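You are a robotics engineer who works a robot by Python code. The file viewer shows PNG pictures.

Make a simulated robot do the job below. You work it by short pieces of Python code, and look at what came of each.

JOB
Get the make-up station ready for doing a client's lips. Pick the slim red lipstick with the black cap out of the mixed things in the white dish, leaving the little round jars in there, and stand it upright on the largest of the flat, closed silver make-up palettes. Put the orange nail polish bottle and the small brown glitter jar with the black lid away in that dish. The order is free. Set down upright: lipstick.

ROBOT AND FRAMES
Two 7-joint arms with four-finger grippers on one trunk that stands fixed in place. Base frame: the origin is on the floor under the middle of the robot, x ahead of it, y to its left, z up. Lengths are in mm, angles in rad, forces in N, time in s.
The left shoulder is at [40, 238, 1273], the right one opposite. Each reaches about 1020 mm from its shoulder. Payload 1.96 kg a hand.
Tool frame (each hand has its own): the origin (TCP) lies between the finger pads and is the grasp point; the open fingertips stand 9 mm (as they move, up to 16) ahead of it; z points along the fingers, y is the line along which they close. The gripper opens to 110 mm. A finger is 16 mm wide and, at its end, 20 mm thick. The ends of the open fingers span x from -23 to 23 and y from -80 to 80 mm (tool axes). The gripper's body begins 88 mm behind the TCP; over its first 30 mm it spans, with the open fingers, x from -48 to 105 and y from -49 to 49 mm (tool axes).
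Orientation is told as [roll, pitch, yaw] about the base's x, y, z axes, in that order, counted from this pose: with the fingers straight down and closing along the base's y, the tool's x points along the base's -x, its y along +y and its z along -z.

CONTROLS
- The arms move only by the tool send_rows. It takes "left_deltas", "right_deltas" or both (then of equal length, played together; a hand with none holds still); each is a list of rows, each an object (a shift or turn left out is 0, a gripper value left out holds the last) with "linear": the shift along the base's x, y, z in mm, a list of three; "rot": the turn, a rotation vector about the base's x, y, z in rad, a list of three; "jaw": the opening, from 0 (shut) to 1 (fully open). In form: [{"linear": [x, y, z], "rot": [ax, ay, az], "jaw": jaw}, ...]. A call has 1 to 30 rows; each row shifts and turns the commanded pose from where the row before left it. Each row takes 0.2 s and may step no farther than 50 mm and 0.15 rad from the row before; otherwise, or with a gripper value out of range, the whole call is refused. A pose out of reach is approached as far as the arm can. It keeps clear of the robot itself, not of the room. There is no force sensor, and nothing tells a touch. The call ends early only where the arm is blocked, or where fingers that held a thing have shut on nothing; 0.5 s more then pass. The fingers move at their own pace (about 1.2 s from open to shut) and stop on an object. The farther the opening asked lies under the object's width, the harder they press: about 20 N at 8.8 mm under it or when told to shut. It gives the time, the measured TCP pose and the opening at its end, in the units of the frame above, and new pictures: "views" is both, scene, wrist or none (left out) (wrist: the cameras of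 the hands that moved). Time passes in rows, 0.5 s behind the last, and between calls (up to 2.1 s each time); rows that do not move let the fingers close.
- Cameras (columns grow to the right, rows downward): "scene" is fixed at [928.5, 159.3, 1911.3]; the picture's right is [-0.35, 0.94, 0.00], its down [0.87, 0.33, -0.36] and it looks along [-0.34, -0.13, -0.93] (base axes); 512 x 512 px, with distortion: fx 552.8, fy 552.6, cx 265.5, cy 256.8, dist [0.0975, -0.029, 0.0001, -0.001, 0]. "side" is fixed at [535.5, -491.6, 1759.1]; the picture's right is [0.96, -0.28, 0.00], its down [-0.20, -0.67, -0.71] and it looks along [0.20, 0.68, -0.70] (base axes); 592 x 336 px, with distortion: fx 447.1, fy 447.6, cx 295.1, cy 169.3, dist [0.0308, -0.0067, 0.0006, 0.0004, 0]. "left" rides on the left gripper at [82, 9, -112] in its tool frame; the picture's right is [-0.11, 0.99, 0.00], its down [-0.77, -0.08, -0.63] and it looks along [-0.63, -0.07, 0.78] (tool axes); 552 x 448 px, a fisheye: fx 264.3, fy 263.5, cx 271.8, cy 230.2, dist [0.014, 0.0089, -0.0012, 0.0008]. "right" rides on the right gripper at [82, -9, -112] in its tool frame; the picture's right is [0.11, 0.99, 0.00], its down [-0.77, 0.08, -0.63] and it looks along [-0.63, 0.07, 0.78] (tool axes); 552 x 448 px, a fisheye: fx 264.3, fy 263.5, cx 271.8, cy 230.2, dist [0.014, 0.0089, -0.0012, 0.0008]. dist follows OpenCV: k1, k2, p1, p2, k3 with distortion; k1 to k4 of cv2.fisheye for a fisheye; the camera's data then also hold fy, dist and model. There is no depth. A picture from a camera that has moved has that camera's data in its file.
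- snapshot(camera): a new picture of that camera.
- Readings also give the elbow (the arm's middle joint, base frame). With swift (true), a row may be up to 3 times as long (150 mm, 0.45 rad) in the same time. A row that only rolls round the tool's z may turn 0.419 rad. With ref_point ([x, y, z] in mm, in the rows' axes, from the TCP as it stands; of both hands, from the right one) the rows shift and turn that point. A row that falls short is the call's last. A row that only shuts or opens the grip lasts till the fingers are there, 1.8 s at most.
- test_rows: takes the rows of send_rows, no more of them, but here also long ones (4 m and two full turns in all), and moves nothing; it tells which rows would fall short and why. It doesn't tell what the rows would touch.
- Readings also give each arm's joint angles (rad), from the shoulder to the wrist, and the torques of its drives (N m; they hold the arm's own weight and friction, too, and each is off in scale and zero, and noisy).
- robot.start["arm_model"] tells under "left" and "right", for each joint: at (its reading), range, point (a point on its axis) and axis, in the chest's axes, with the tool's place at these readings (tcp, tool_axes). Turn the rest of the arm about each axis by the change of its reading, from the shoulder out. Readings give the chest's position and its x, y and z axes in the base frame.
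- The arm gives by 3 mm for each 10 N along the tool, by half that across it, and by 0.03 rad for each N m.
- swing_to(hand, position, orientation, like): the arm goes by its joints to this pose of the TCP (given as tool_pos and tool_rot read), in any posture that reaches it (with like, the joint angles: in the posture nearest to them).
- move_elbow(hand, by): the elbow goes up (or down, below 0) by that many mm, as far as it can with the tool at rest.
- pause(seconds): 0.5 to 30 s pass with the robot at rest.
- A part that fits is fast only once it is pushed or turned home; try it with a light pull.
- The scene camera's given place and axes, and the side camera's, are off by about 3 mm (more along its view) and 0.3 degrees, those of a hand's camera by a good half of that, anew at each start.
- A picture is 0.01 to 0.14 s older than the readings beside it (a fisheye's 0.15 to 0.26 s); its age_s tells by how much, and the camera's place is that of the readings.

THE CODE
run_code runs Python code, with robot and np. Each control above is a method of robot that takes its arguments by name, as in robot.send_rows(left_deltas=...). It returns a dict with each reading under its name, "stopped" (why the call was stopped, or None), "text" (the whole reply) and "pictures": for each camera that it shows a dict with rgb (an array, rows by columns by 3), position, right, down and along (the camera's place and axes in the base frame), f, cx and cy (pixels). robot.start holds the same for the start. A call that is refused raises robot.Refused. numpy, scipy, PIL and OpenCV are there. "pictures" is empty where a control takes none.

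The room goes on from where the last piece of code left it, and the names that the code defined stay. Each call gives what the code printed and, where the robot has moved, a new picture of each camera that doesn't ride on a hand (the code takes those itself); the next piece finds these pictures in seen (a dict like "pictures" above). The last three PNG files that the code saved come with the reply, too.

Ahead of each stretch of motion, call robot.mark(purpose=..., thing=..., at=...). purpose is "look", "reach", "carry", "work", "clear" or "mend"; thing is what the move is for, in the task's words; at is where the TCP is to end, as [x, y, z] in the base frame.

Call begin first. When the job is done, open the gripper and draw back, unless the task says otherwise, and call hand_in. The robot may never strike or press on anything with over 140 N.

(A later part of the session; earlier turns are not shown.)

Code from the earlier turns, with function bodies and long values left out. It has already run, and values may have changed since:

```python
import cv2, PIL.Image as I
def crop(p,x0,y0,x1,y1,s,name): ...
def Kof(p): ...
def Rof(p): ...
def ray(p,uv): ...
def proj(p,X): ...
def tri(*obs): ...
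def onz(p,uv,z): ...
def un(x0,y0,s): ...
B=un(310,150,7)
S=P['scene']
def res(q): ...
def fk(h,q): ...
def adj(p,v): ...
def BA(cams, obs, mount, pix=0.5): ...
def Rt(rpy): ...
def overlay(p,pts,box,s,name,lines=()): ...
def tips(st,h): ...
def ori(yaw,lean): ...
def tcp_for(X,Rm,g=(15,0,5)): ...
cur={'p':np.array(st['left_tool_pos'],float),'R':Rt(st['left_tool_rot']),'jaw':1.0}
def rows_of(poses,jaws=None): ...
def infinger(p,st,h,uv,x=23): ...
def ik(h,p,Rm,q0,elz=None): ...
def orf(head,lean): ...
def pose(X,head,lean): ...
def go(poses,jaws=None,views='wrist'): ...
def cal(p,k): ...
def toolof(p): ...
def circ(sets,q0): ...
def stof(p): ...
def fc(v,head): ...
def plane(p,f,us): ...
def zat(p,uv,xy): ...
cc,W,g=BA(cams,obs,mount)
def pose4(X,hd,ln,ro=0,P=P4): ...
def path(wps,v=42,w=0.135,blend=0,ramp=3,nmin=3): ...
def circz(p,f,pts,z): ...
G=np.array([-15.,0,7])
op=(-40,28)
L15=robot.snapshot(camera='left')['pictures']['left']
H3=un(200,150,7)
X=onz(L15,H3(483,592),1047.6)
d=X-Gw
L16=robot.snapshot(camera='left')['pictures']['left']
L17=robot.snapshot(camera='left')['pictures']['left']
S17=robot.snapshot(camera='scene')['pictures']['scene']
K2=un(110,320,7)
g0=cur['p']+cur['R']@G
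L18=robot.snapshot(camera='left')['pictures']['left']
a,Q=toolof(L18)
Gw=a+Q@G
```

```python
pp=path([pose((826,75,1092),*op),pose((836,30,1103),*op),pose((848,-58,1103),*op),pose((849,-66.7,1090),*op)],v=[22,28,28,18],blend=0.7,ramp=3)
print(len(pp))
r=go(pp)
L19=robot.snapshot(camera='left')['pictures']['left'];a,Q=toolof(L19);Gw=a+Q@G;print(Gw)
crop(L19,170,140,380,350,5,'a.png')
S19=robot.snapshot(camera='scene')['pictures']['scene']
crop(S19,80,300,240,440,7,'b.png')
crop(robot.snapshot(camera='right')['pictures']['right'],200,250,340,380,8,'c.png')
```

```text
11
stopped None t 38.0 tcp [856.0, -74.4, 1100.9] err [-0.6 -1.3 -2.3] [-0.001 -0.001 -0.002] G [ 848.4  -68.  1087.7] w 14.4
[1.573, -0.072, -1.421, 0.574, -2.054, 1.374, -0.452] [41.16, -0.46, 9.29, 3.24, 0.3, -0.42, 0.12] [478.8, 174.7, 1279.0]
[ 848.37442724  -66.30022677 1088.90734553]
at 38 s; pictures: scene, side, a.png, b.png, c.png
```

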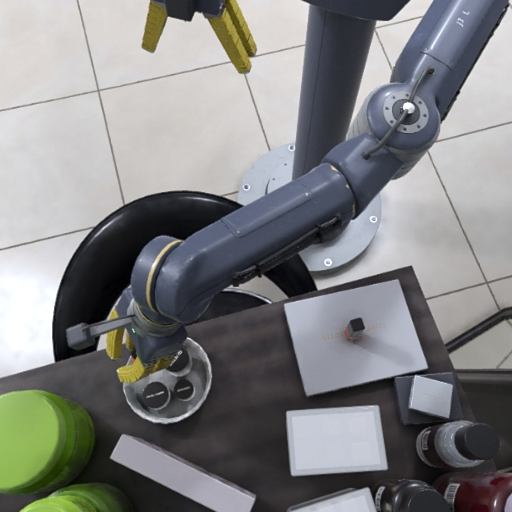

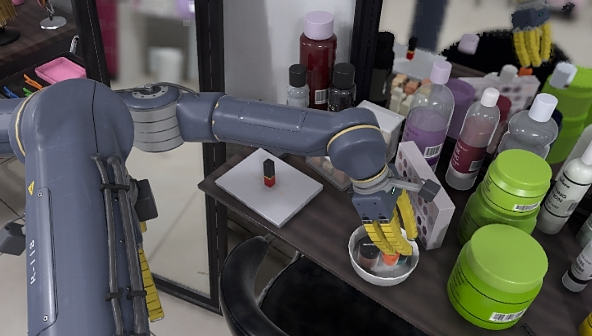

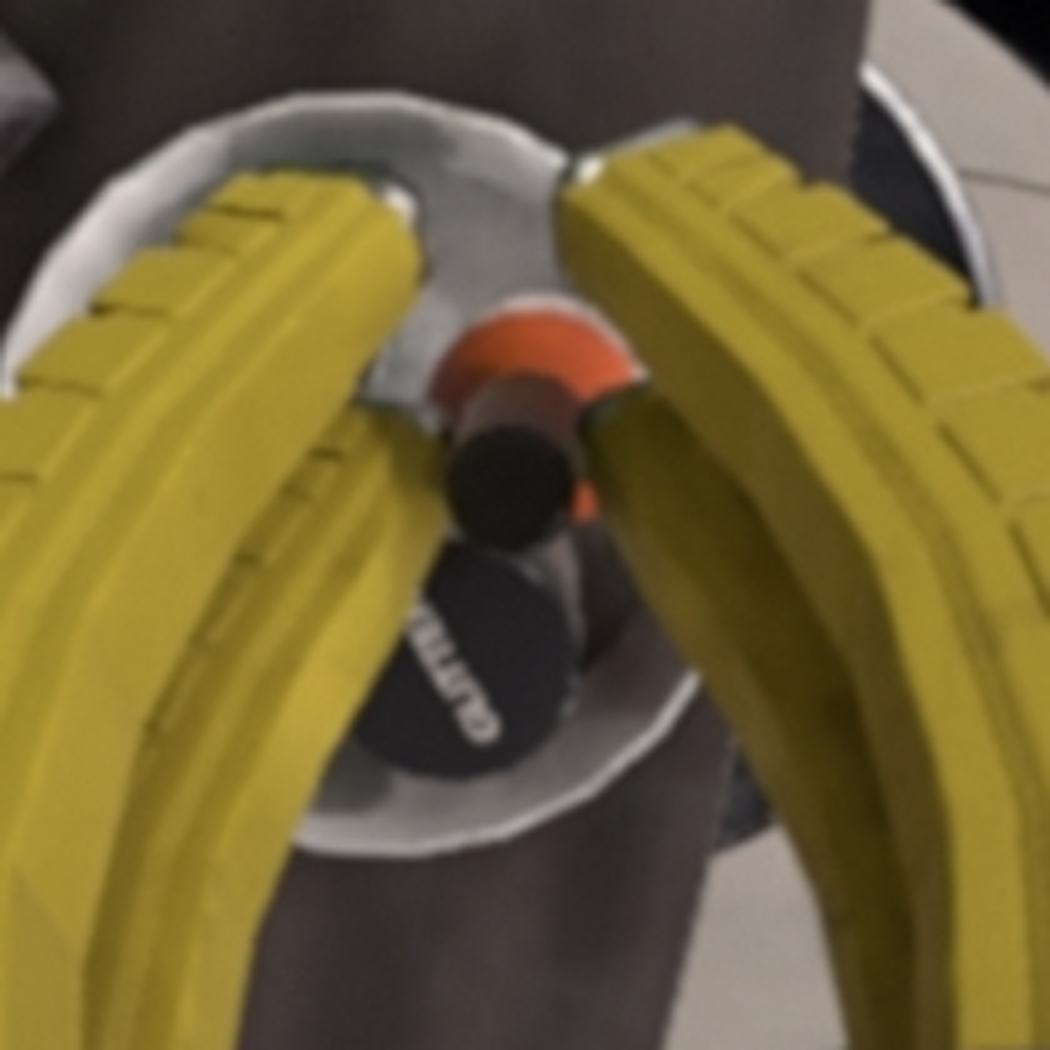

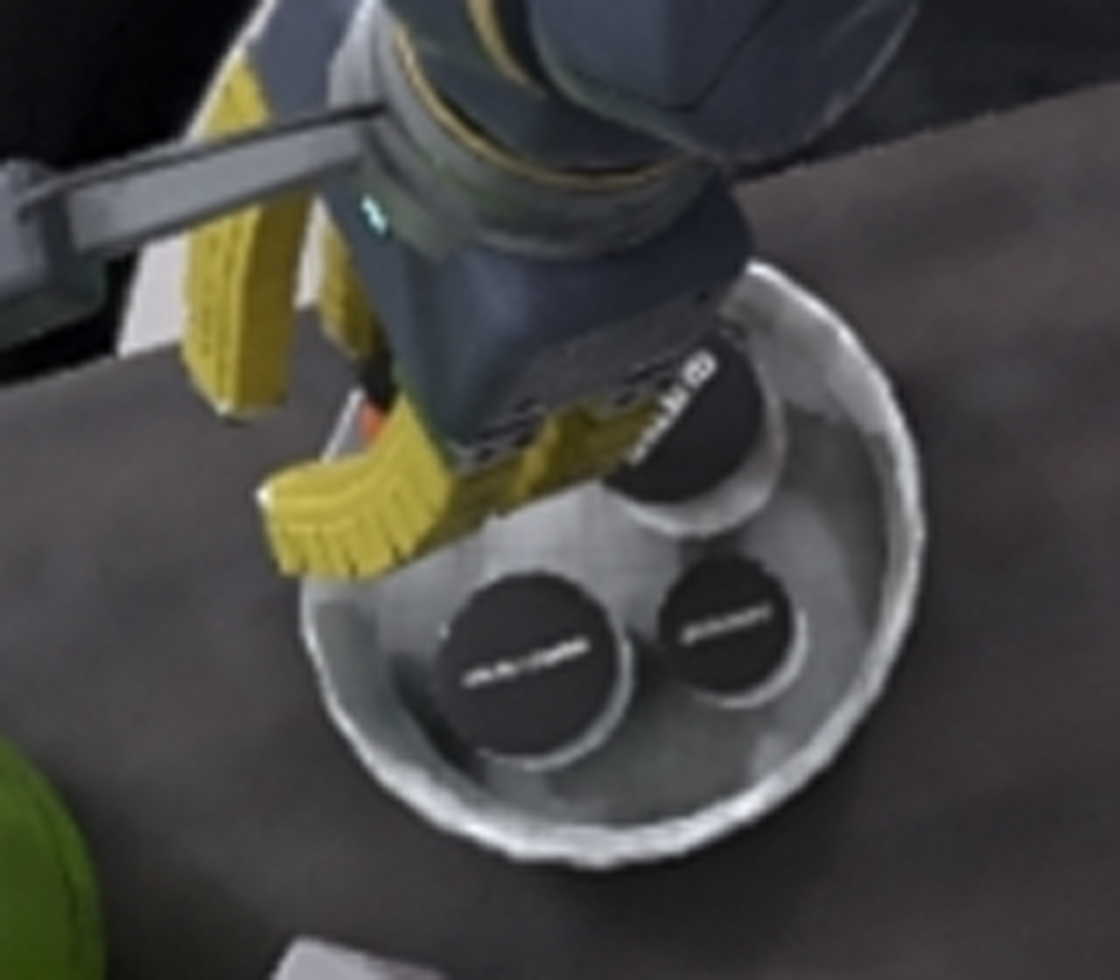

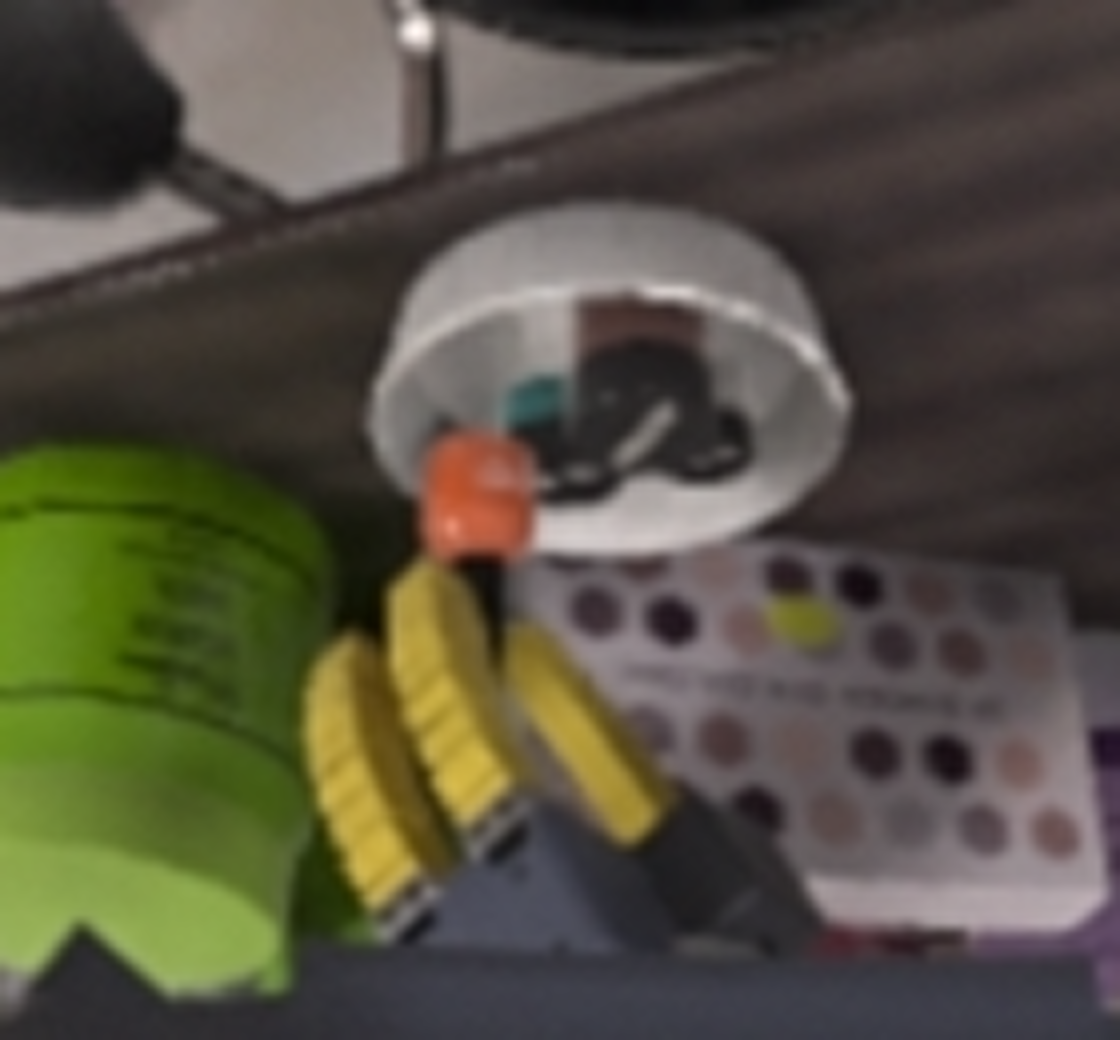

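```python
H4=un(170,140,5)
rc=circz(L19,H4,[(0,365),(105,185),(195,125),(370,90),(500,115),(700,685),(600,792),(500,838),(380,858)],1014)
gc=circz(L19,H4,[(470,545),(577,660),(455,780),(360,735)],1034.5)
pc=onz(L19,H4(510,487),Gw[2]+13)
print(rc,gc,pc,np.hypot(*(pc[:2]-rc[:2])),np.hypot(*(pc[:2]-gc[:2])))
assert np.hypot(*(pc[:2]-rc[:2]))<41 and np.hypot(*(pc[:2]-gc[:2]))>43
r=go(path([pose((849,-66.7,1052),*op),pose((849,-66.7,1039.3),*op)],v=[16,8],blend=0.5,ramp=2))
L20=robot.snapshot(camera='left')['pictures']['left'];a,Q=toolof(L20);Gw=a+Q@G;print(Gw)
crop(L20,170,140,380,350,5,'a.png')
crop(robot.snapshot(camera='side')['pictures']['side'],320,170,440,300,8,'b.png')
crop(robot.snapshot(camera='right')['pictures']['right'],200,250,340,380,8,'c.png')
```

```text
[856.6 -27.5  71.5] [826.5 -23.9  20.8] [ 848.9  -65.3 1101.9] 38.5762880536736 47.07143507478818
stopped None t 39.5 tcp [857.2, -74.1, 1052.5] err [ 0.6 -1.  -0. ] [-0.002 -0.    -0.001] G [ 849.6  -67.7 1039.3] w 14.7
[1.508, -0.072, -1.428, 0.574, -2.061, 1.306, -0.433] [39.43, -0.25, 8.24, 3.59, 0.11, -0.43, 0.19] [479.8, 174.8, 1251.1]
[ 847.06823968  -67.29640304 1039.78866808]
at 40 s; pictures: scene, side, a.png, b.png, c.png
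```

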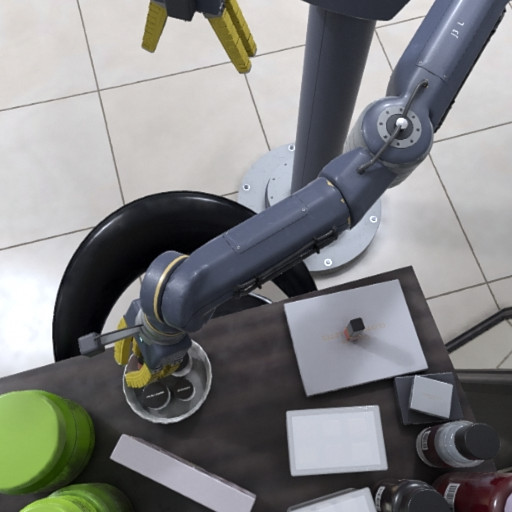

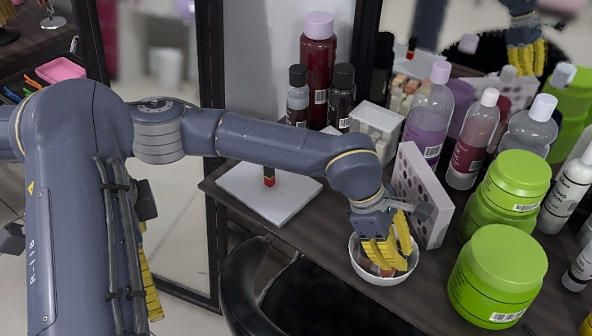

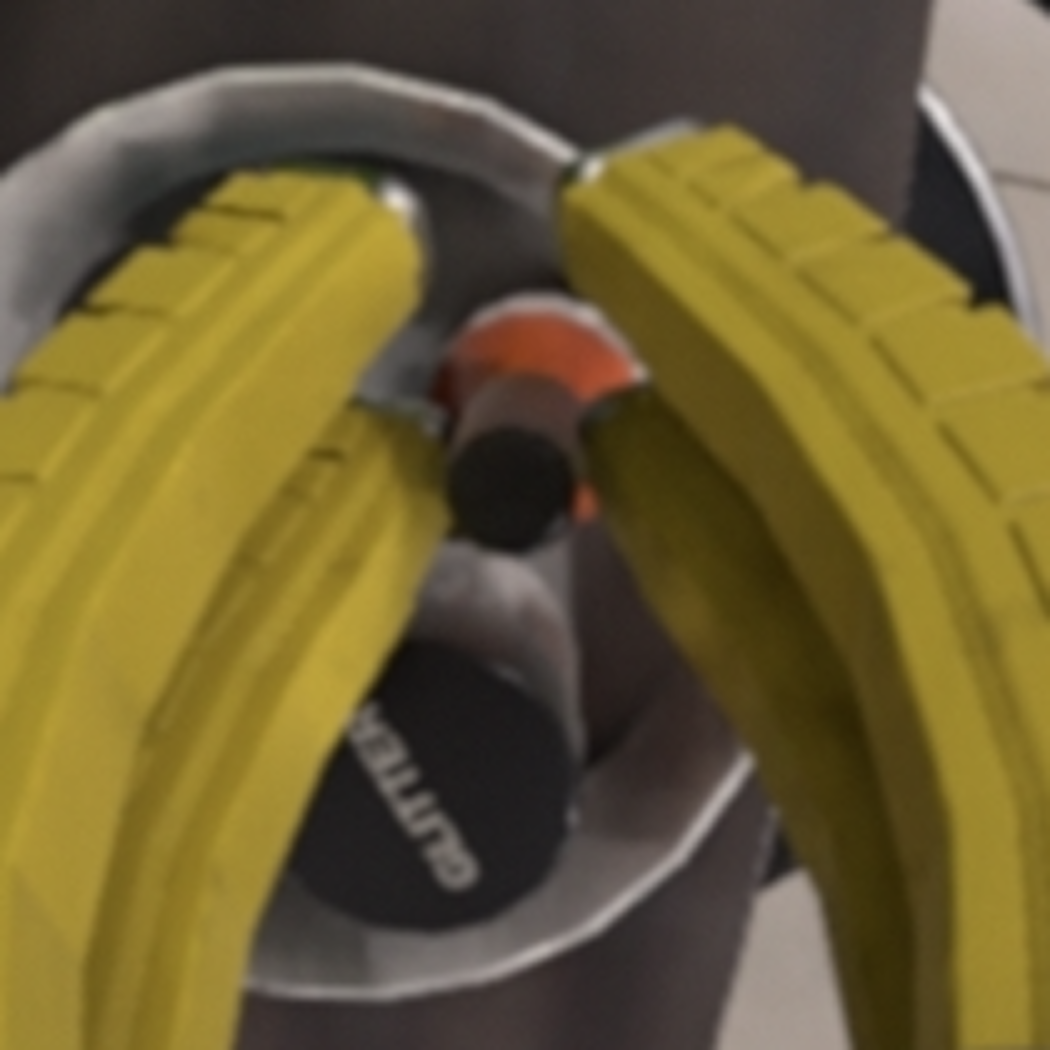

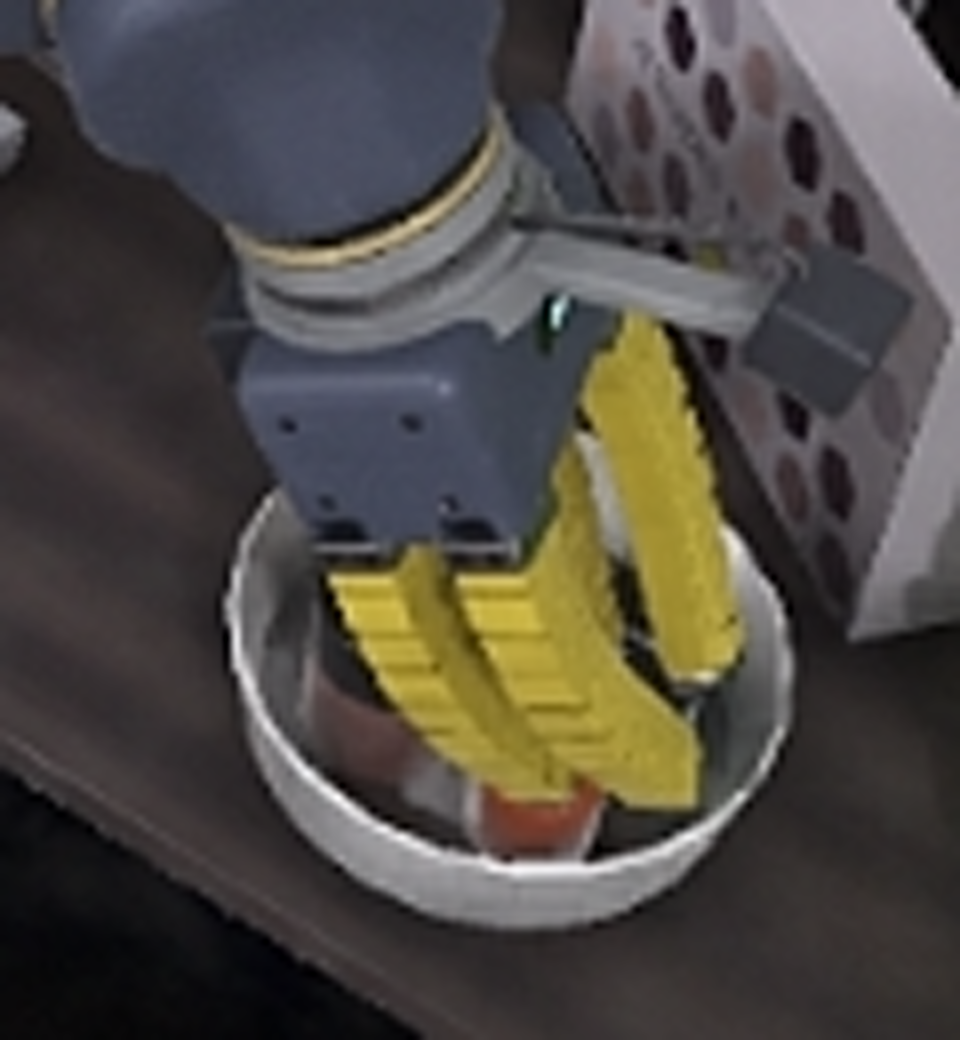

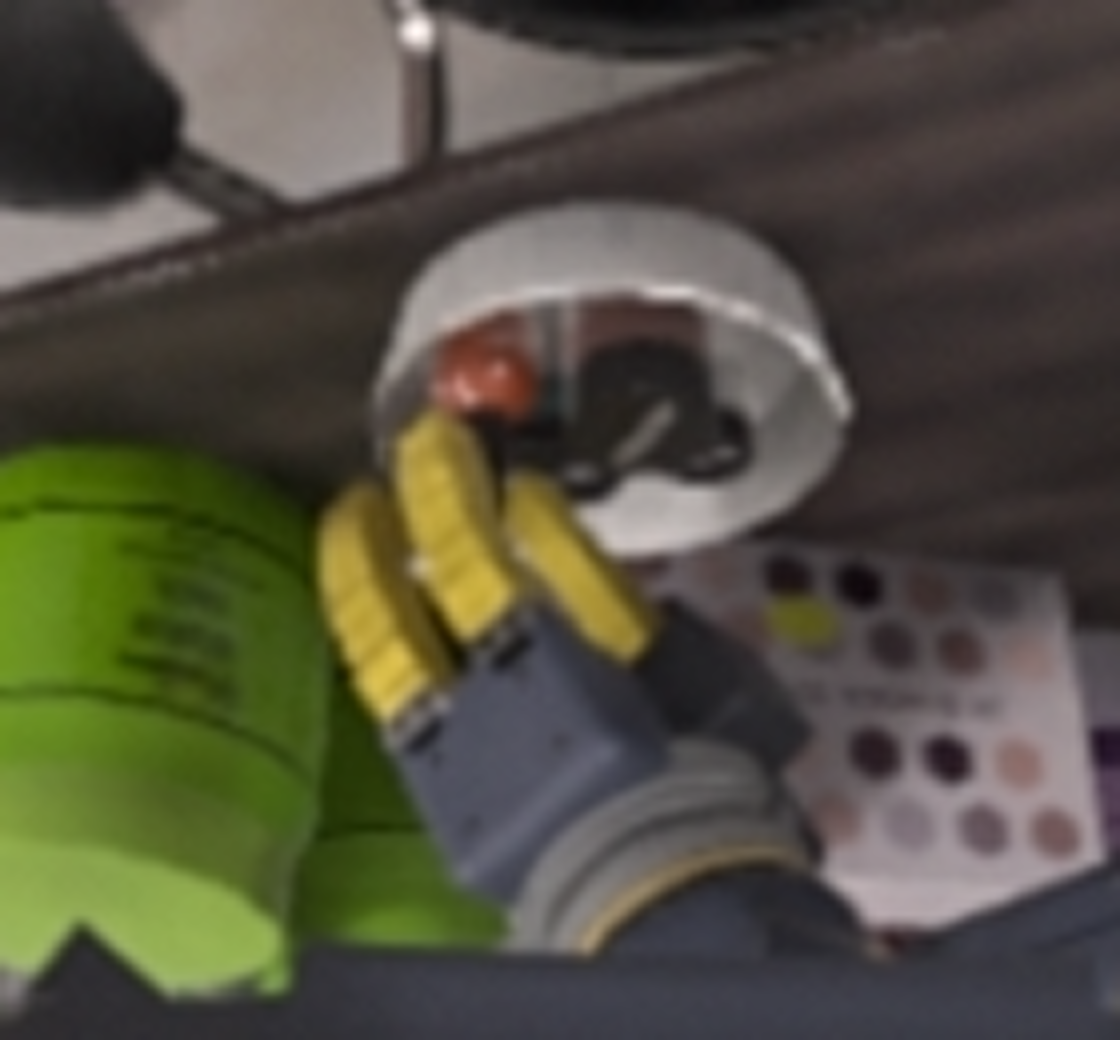

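```python
pp=path([pose((843,-61,1095),*op),pose((740,25,1190),-35,24)],v=[22,40],blend=0.8,ramp=2.5)
t=robot.test_rows(left_deltas=rows_of(pp));assert 'every row is in reach' in t['text']
robot.mark(purpose='clear',thing='orange nail polish bottle',at=[float(a) for a in pp[-1][0]])
go([(cur['p'],cur['R'])],[0.34],views='none')
r=go(pp,[None]*3+[1.0]*(len(pp)-3))
crop(robot.snapshot(camera='side')['pictures']['side'],200,130,450,300,5,'a.png')
Sf=robot.snapshot(camera='scene')['pictures']['scene']
im=np.vstack([S['rgb'][260:512],Sf['rgb'][260:512]]);I.fromarray(cv2.resize(im,None,fx=2.4,fy=2.4,interpolation=cv2.INTER_CUBIC)).save('b.png')
crop(robot.snapshot(camera='left')['pictures']['left'],0,0,552,448,2.2,'c.png')
```

```text
stopped None t 40.5 tcp [855.6, -74.0, 1050.5] err [-1.  -0.9 -2. ] [-0.002 -0.    -0.001] G [ 848.   -67.6 1037.3] w 39.2
[1.506, -0.075, -1.428, 0.564, -2.059, 1.304, -0.438] [40.48, -0.55, 9.0, 4.03, 0.18, -0.55, 0.23] [478.9, 172.0, 1249.3]
stopped None t 42.9 tcp [748.1, 18.6, 1202.5] err [-0.8 -0.2  0. ] [-0.003 -0.009 -0.   ] G [ 739.3   24.8 1189.9] w 109.6
[1.714, 0.309, -1.443, 1.311, -2.147, 1.648, -0.087] [36.98, -0.39, 13.2, 1.35, 0.0, -0.43, 0.11] [466.5, 341.6, 1338.0]
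at 43 s; pictures: scene, side, a.png, b.png, c.png
```

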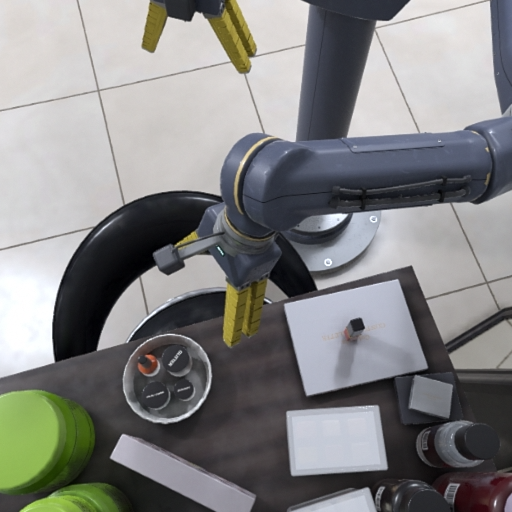

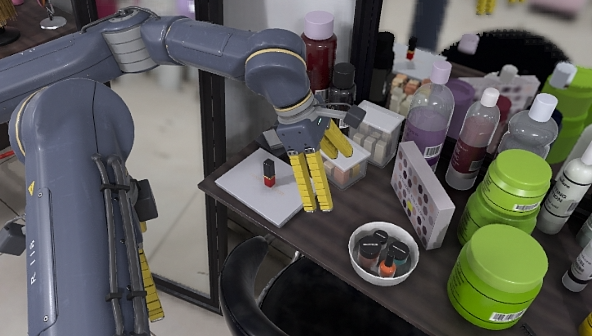

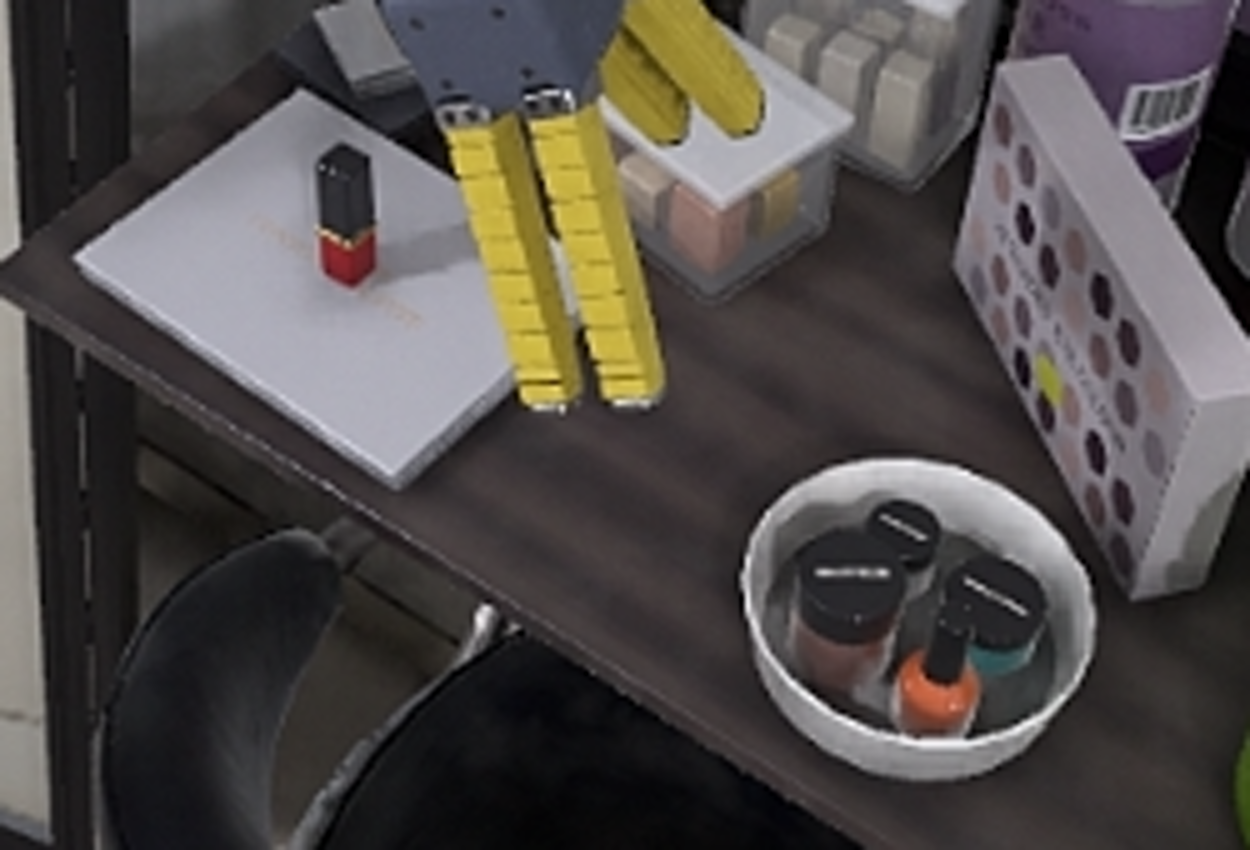

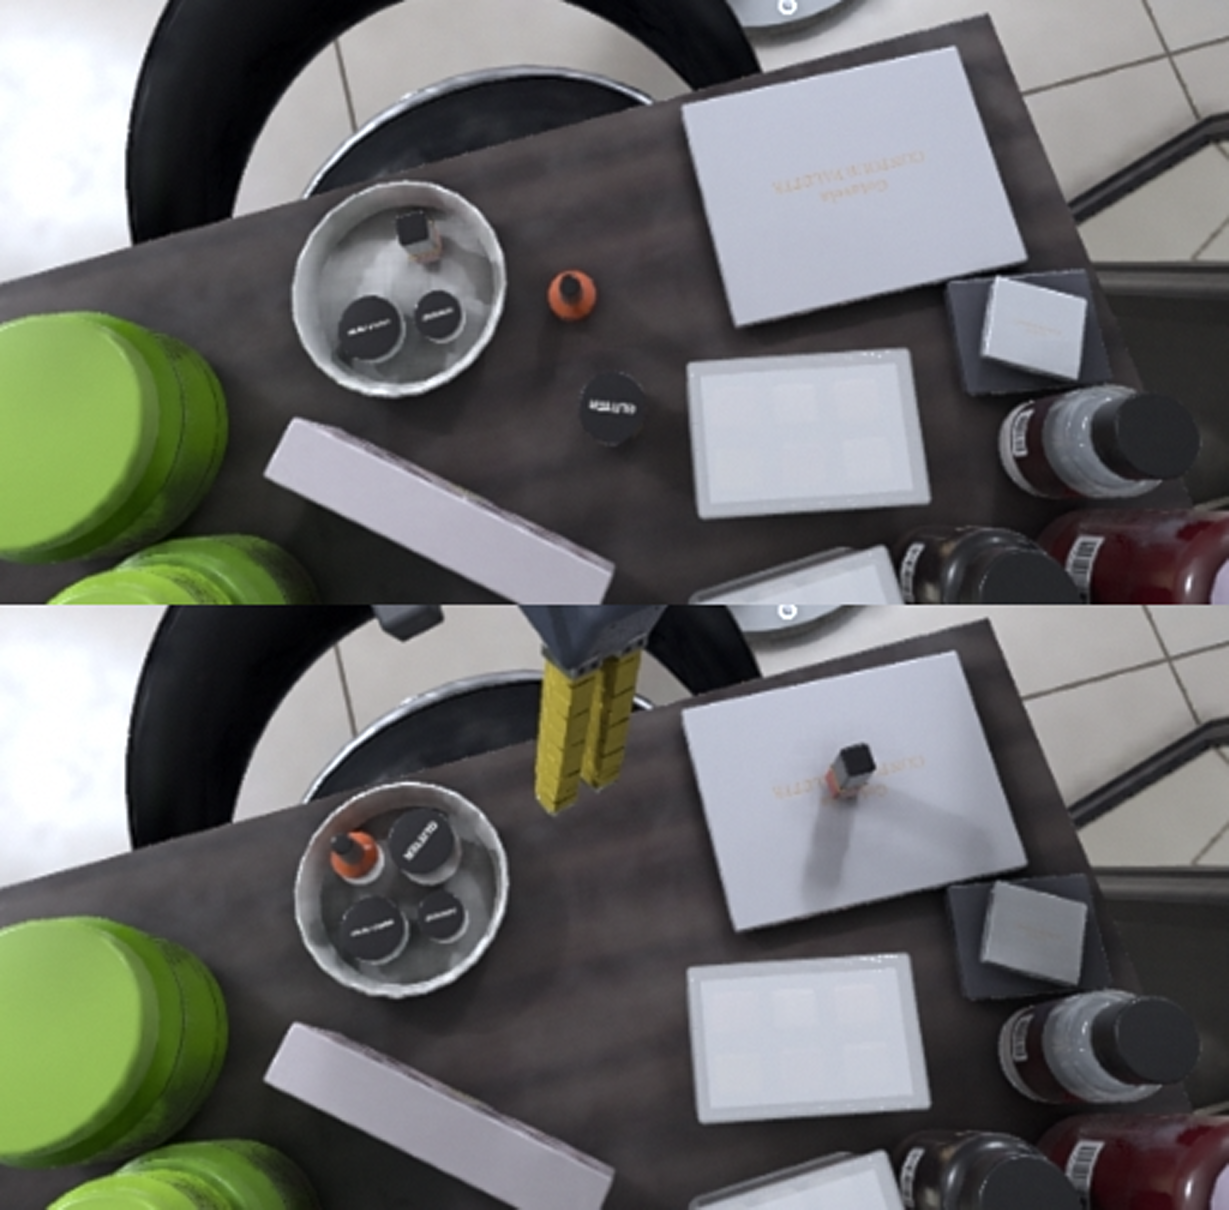

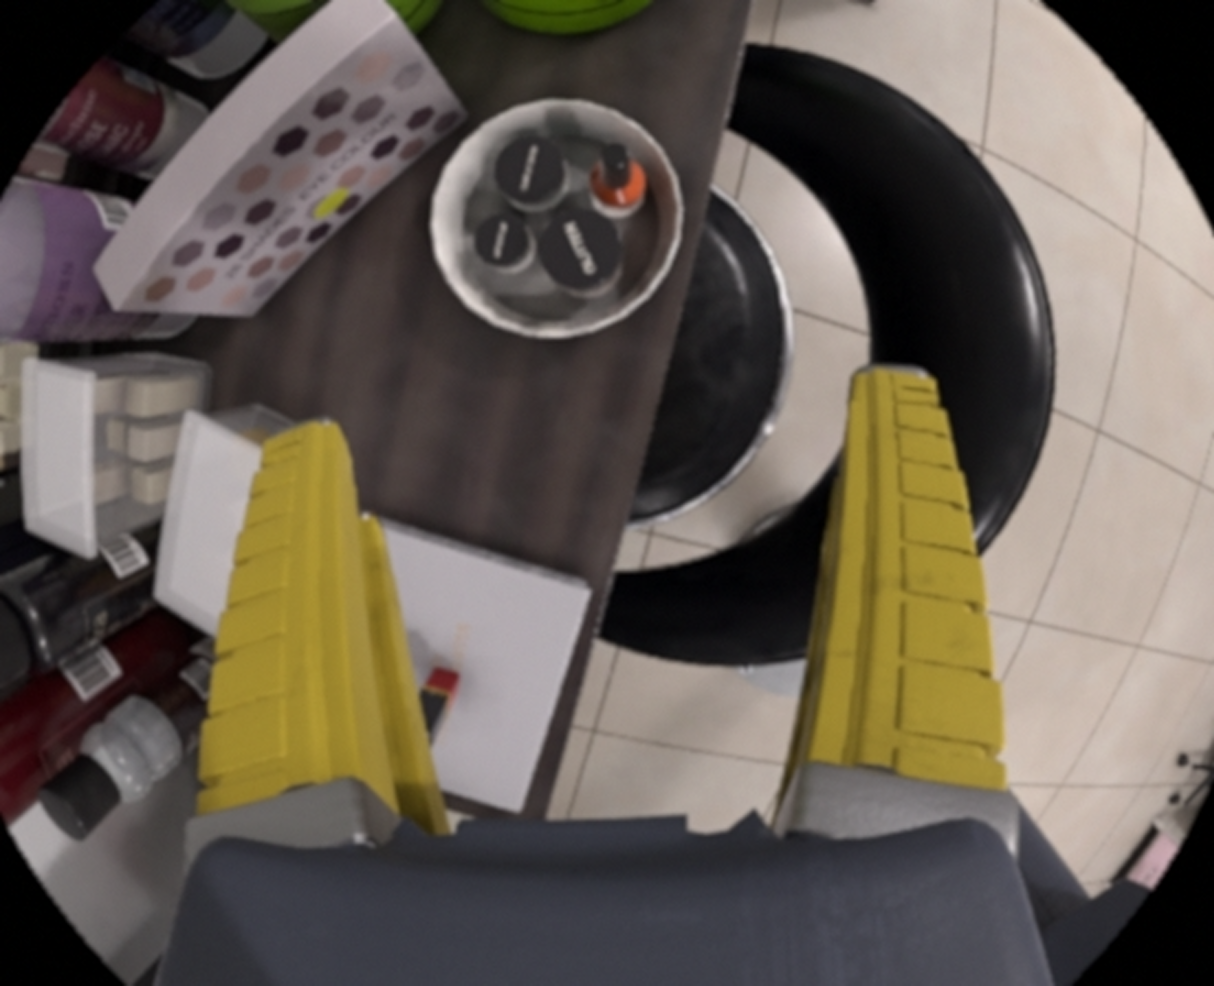

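Request:
hand_in()

```text
Handed in.
```

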